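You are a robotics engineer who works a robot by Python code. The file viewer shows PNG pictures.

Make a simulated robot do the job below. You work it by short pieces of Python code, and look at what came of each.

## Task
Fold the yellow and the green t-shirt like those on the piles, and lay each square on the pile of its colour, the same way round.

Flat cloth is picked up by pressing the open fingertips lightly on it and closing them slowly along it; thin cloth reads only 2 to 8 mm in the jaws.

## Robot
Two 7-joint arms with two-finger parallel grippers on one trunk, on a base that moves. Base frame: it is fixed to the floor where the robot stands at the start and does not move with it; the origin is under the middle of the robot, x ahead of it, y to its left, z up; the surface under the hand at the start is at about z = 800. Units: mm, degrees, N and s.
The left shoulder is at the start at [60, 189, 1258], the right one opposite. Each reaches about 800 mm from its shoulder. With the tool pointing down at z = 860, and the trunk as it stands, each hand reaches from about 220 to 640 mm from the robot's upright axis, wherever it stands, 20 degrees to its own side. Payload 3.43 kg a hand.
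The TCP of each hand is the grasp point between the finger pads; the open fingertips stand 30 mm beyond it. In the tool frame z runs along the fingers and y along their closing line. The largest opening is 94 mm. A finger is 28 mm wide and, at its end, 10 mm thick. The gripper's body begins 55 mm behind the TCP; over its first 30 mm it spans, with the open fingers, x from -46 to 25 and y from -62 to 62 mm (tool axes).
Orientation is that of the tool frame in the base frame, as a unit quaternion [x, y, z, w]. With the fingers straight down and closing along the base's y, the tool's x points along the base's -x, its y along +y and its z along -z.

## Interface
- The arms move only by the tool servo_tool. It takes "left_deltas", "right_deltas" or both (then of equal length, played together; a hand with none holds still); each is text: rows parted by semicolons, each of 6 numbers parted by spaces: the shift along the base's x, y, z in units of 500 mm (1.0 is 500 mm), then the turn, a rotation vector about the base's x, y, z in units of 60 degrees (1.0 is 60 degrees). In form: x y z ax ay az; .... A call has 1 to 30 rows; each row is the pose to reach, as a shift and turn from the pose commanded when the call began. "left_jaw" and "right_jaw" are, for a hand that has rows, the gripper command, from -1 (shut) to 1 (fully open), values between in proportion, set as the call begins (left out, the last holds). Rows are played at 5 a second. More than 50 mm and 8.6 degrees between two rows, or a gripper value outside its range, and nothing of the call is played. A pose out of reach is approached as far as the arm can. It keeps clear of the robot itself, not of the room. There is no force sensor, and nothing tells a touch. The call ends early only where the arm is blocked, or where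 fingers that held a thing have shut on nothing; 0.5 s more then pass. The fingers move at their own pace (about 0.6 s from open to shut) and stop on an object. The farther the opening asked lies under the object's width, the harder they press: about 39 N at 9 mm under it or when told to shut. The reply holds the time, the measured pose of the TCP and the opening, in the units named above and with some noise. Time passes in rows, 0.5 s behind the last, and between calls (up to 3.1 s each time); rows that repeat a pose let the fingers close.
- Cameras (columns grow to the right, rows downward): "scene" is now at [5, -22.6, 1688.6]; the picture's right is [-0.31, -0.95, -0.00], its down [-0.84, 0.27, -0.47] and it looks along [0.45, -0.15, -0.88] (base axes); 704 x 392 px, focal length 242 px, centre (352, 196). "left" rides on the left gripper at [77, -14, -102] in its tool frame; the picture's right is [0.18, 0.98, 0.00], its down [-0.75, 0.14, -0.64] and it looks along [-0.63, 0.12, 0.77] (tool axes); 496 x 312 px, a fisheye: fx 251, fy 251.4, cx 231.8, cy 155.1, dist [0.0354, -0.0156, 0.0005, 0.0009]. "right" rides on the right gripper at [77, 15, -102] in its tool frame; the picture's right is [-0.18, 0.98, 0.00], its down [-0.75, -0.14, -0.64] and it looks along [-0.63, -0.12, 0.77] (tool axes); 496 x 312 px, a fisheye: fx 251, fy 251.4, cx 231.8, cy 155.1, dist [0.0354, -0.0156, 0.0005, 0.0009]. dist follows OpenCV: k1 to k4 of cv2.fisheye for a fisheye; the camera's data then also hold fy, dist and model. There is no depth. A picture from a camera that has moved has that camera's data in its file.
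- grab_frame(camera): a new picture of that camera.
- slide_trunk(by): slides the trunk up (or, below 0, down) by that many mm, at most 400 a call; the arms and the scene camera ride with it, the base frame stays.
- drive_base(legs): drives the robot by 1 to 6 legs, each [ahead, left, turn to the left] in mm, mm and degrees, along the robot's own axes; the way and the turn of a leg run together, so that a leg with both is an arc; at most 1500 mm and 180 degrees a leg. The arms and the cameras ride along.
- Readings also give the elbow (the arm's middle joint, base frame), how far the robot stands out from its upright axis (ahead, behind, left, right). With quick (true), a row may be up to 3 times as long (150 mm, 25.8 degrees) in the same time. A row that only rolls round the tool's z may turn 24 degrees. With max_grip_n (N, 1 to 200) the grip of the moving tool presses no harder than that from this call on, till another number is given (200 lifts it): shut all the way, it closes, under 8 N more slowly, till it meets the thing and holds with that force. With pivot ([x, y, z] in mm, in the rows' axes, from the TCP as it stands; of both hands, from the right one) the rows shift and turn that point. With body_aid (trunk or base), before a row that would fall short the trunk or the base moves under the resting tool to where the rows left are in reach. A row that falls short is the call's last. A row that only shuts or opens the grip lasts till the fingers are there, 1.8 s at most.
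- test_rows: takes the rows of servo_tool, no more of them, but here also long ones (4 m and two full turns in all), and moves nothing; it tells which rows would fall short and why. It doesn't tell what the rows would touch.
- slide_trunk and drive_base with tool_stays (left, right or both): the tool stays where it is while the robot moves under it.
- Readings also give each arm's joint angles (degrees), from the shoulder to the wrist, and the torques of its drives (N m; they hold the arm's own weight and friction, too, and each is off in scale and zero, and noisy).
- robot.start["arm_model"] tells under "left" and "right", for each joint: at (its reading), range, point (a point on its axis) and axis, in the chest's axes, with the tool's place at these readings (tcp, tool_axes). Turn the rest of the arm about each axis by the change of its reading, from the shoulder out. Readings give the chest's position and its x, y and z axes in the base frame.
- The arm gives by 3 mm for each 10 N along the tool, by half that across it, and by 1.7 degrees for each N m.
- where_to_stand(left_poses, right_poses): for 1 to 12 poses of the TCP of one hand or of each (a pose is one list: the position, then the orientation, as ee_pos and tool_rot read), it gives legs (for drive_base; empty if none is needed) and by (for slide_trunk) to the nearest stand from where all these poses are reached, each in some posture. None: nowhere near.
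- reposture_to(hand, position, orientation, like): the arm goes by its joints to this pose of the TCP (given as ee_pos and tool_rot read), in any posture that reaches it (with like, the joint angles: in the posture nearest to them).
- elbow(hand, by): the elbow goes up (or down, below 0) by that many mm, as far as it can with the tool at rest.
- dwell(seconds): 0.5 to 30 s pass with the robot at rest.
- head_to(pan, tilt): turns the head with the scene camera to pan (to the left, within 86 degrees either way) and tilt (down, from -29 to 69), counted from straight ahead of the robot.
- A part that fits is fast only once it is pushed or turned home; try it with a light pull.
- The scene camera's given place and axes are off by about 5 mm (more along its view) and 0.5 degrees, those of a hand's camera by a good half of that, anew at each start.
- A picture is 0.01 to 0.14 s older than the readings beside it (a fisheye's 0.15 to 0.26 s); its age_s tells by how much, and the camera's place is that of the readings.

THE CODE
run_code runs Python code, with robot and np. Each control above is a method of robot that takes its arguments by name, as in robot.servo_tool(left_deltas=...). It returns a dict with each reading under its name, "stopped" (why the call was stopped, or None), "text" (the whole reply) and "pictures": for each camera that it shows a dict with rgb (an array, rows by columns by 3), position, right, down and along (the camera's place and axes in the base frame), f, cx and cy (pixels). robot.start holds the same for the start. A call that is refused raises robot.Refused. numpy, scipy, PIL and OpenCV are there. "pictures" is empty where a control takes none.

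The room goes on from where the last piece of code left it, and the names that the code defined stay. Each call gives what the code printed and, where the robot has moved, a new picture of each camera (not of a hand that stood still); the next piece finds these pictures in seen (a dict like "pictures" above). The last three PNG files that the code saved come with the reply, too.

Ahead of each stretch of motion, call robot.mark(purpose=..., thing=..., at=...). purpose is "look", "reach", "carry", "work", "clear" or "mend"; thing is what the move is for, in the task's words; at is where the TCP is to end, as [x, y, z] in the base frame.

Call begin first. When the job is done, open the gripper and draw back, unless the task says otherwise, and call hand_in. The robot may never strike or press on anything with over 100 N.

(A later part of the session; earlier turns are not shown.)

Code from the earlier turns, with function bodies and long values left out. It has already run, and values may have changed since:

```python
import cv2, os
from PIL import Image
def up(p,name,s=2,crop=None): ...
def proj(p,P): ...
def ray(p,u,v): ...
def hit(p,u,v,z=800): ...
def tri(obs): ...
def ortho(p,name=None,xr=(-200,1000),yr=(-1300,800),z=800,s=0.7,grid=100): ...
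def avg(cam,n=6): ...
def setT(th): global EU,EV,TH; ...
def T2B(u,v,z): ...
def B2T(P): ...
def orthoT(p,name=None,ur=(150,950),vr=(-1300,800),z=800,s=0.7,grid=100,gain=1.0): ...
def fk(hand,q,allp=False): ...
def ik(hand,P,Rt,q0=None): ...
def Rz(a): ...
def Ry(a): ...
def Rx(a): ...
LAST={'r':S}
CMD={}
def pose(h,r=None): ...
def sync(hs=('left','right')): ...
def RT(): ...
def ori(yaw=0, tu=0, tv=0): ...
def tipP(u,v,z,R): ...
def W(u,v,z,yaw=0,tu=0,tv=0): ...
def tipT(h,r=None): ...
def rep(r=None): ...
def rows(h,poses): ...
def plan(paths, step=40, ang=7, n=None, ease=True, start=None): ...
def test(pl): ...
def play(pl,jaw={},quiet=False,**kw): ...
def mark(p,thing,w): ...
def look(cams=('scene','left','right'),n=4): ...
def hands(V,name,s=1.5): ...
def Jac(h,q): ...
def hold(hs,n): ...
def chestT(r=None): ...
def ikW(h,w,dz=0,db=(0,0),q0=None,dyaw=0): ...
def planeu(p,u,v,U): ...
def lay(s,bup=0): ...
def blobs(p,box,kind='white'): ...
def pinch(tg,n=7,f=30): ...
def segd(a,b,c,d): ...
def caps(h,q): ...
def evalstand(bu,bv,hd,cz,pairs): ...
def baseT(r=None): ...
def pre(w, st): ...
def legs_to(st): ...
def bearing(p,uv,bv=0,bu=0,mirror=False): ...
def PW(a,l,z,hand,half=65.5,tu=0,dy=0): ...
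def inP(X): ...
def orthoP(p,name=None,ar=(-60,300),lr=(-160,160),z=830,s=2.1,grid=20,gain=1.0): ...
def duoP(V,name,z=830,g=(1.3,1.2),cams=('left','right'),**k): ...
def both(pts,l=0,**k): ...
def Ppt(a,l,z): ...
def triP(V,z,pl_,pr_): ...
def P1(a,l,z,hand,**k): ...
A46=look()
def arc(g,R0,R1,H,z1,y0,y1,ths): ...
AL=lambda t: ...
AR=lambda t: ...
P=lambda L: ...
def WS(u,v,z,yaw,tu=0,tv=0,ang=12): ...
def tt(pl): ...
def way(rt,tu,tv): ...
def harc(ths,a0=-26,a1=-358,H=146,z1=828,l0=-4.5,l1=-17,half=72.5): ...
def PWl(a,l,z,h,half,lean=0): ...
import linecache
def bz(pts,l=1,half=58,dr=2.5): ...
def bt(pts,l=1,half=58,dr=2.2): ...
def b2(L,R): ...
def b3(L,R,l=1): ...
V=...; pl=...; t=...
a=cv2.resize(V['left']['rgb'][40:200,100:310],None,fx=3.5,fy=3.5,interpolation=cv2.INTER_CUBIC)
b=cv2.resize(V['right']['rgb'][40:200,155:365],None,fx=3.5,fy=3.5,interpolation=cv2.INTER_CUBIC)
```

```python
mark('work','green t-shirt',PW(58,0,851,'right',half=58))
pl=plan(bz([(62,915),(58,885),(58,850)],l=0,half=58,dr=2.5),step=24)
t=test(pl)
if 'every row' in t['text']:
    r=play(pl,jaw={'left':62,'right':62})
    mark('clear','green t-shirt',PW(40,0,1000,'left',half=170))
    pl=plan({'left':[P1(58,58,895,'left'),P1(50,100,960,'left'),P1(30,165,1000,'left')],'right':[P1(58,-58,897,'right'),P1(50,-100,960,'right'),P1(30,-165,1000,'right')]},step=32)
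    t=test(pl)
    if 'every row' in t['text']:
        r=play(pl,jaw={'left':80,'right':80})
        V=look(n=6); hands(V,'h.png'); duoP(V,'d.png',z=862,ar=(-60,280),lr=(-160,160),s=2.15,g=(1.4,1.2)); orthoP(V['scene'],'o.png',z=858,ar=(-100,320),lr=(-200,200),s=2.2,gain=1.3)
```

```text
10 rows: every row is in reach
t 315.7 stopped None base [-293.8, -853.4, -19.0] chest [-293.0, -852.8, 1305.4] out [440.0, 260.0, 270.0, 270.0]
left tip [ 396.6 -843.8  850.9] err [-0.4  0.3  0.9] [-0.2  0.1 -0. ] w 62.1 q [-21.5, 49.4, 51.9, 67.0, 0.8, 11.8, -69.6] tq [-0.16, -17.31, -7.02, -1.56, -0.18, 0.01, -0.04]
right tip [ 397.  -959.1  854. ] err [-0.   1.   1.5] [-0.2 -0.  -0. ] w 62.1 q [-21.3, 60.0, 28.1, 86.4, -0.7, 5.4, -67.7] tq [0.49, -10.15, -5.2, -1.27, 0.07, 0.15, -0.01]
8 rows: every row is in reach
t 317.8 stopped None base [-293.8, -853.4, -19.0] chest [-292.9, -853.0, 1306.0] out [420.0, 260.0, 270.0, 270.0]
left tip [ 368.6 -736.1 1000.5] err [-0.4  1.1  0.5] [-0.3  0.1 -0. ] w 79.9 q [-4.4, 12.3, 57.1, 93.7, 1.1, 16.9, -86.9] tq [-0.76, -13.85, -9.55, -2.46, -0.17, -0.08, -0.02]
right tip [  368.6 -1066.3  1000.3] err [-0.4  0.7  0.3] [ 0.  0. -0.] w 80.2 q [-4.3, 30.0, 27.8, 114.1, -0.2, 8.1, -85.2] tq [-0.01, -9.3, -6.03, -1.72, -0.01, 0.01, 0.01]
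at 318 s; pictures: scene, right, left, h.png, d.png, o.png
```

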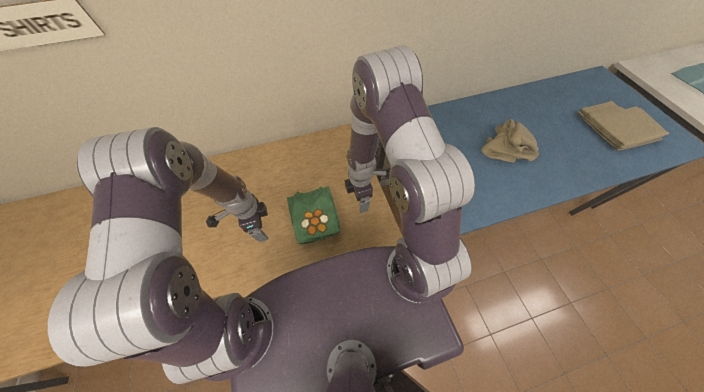

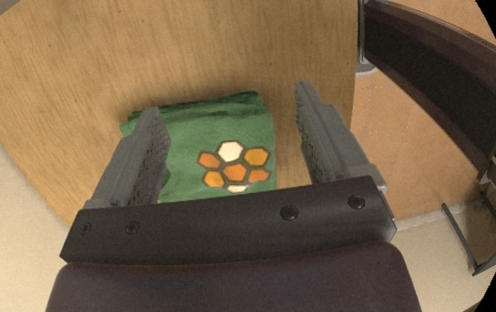

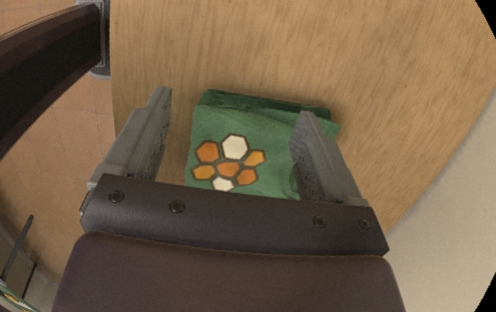

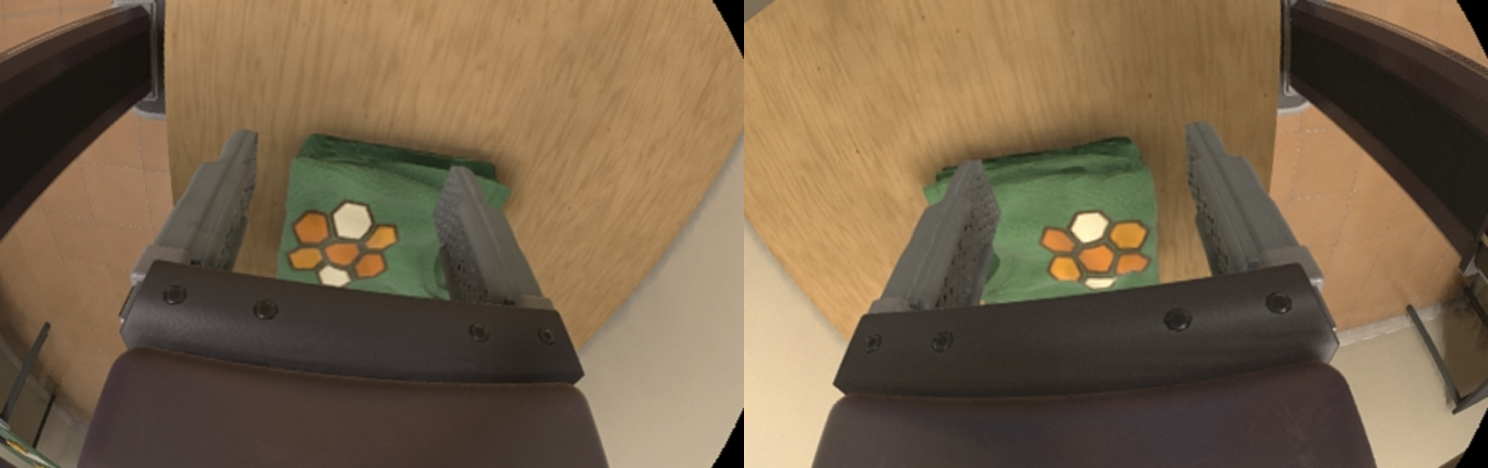

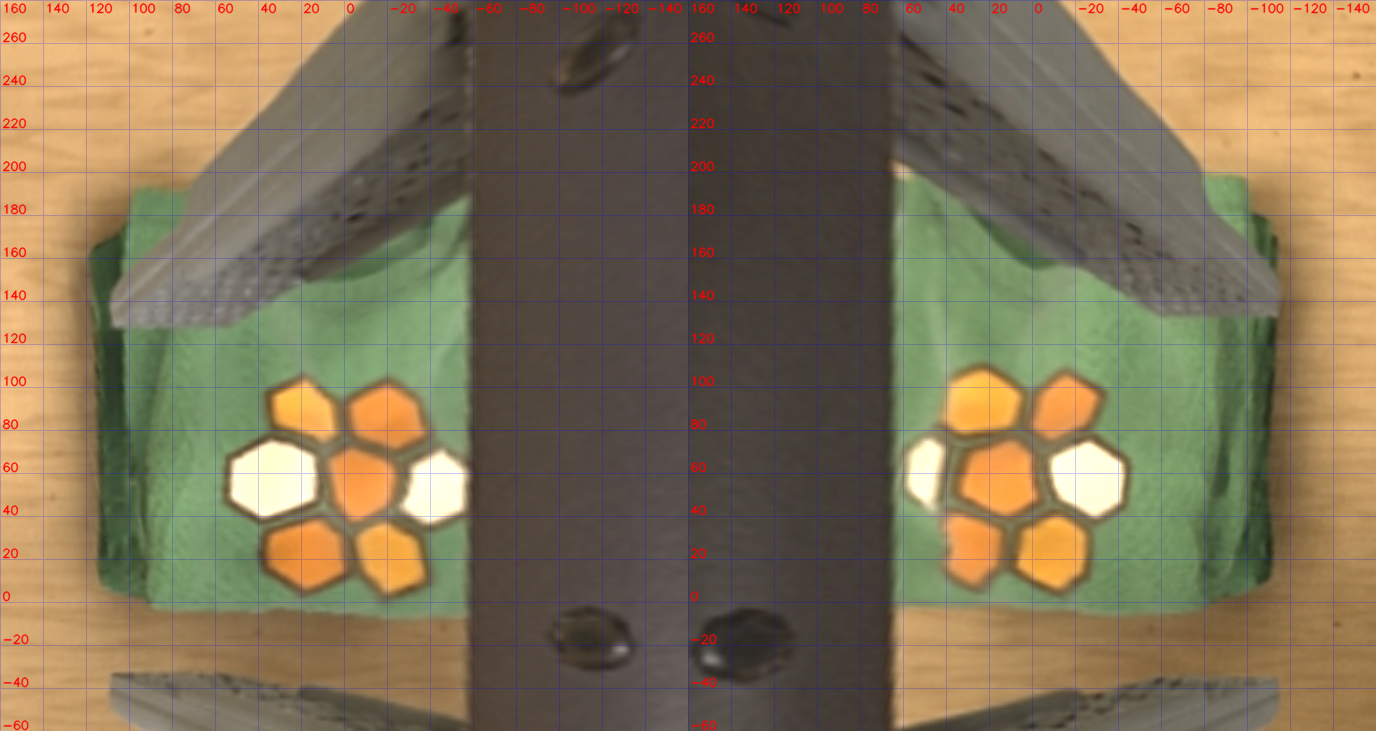

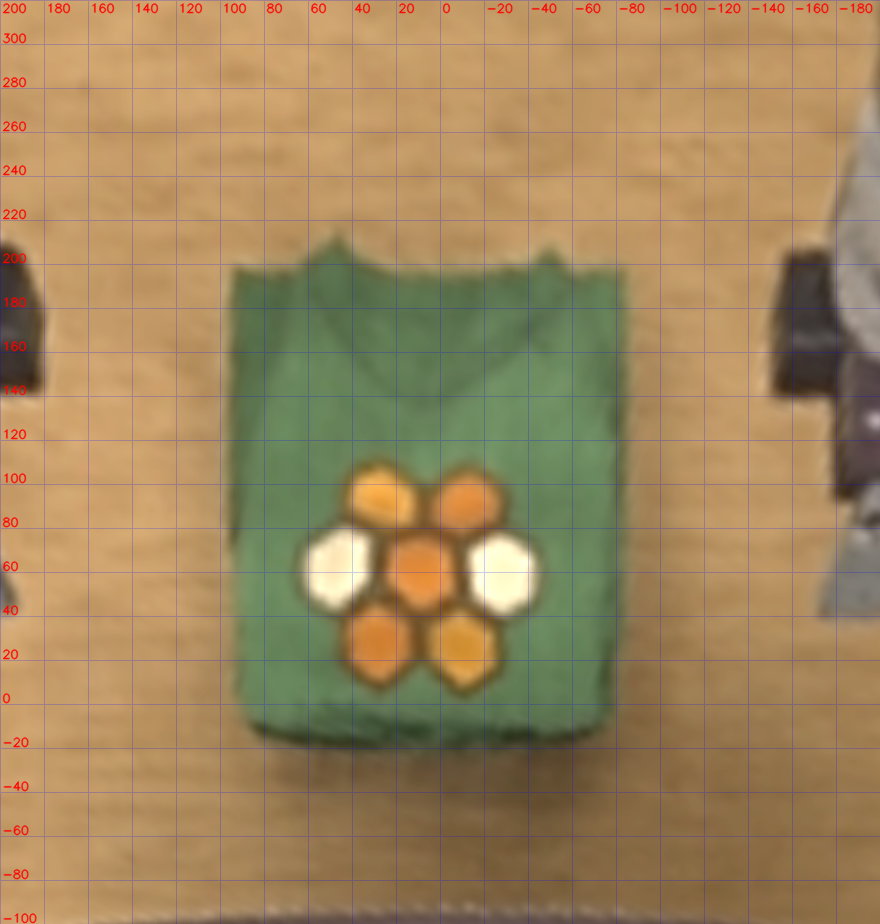

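```python
for nm,a,b in (('low L',(21,18),(22,27)),('low R',(20,-21),(22,-10)),('centre',(55,-8),(57,16)),('up R',(86,-19),(92,-16))): print(nm,triP(V,862,a,b))
print(LAST['r']['head pan, tilt'])
YP={'o':np.array([358.,582.]),'ang':-14.0}; PILE=YP
duoP(A46,'b.png',z=858,ar=(-60,280)); 
old=orthoP(A46['scene'],None,z=856,gain=1.3,ar=(-60,300))
robot.mark(purpose='look',thing='yellow t-shirt',at=[float(x) for x in CMD['left'][0]])
r=robot.head_to(pan=55,tilt=40); LAST['r']=r
Y=look(['scene'],n=6)
new=orthoP(Y['scene'],None,z=856,gain=1.3,ar=(-60,300))
Image.fromarray(np.hstack([old,new])).save('c.png')
Image.fromarray(cv2.resize(Y['scene']['rgb'],None,fx=2,fy=2,interpolation=cv2.INTER_CUBIC)).save('s.png')
```

```text
low L (array([ 21.4,  22.1, 867. ]), array([0.5, 0.5]))
low R (array([ 20.9, -15.2, 868.1]), array([1., 1.]))
centre (array([ 54.1,   3.7, 874.8]), array([0.9, 0.9]))
up R (array([ 88.5, -18.1, 863.8]), array([2.9, 2.9]))
[-18.0, 61.6]
at 320 s; pictures: scene, b.png, c.png, s.png
```

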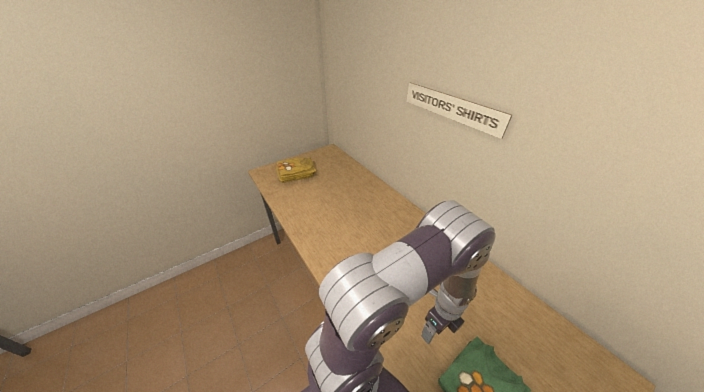

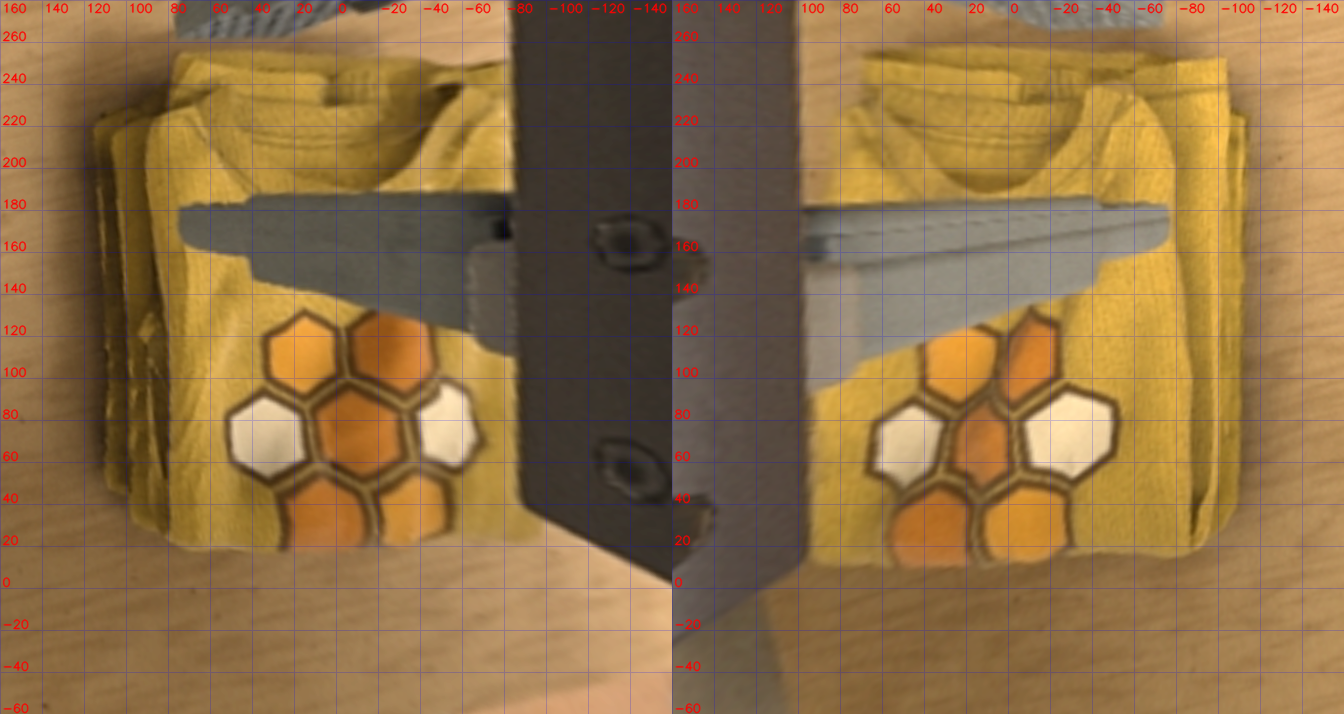

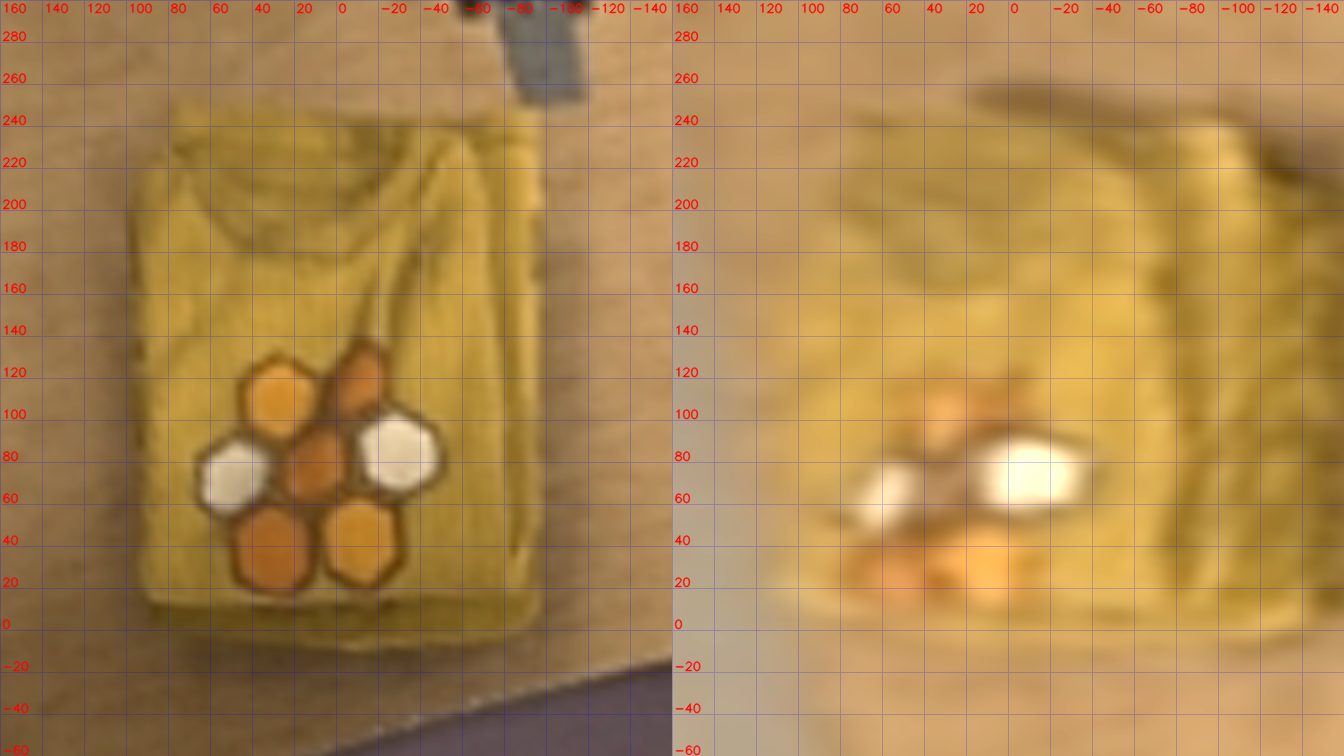

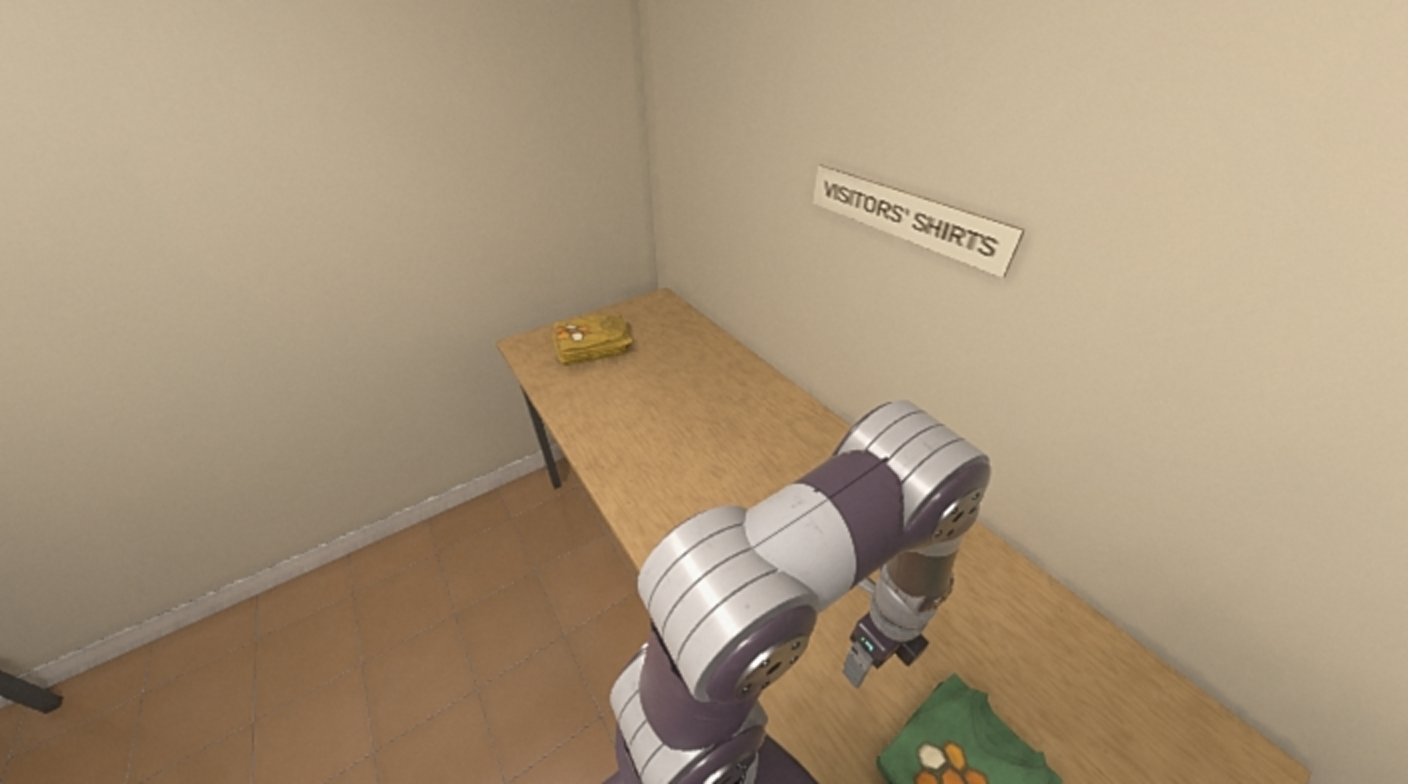

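Request:
hand_in()

```text
Handed in.
```

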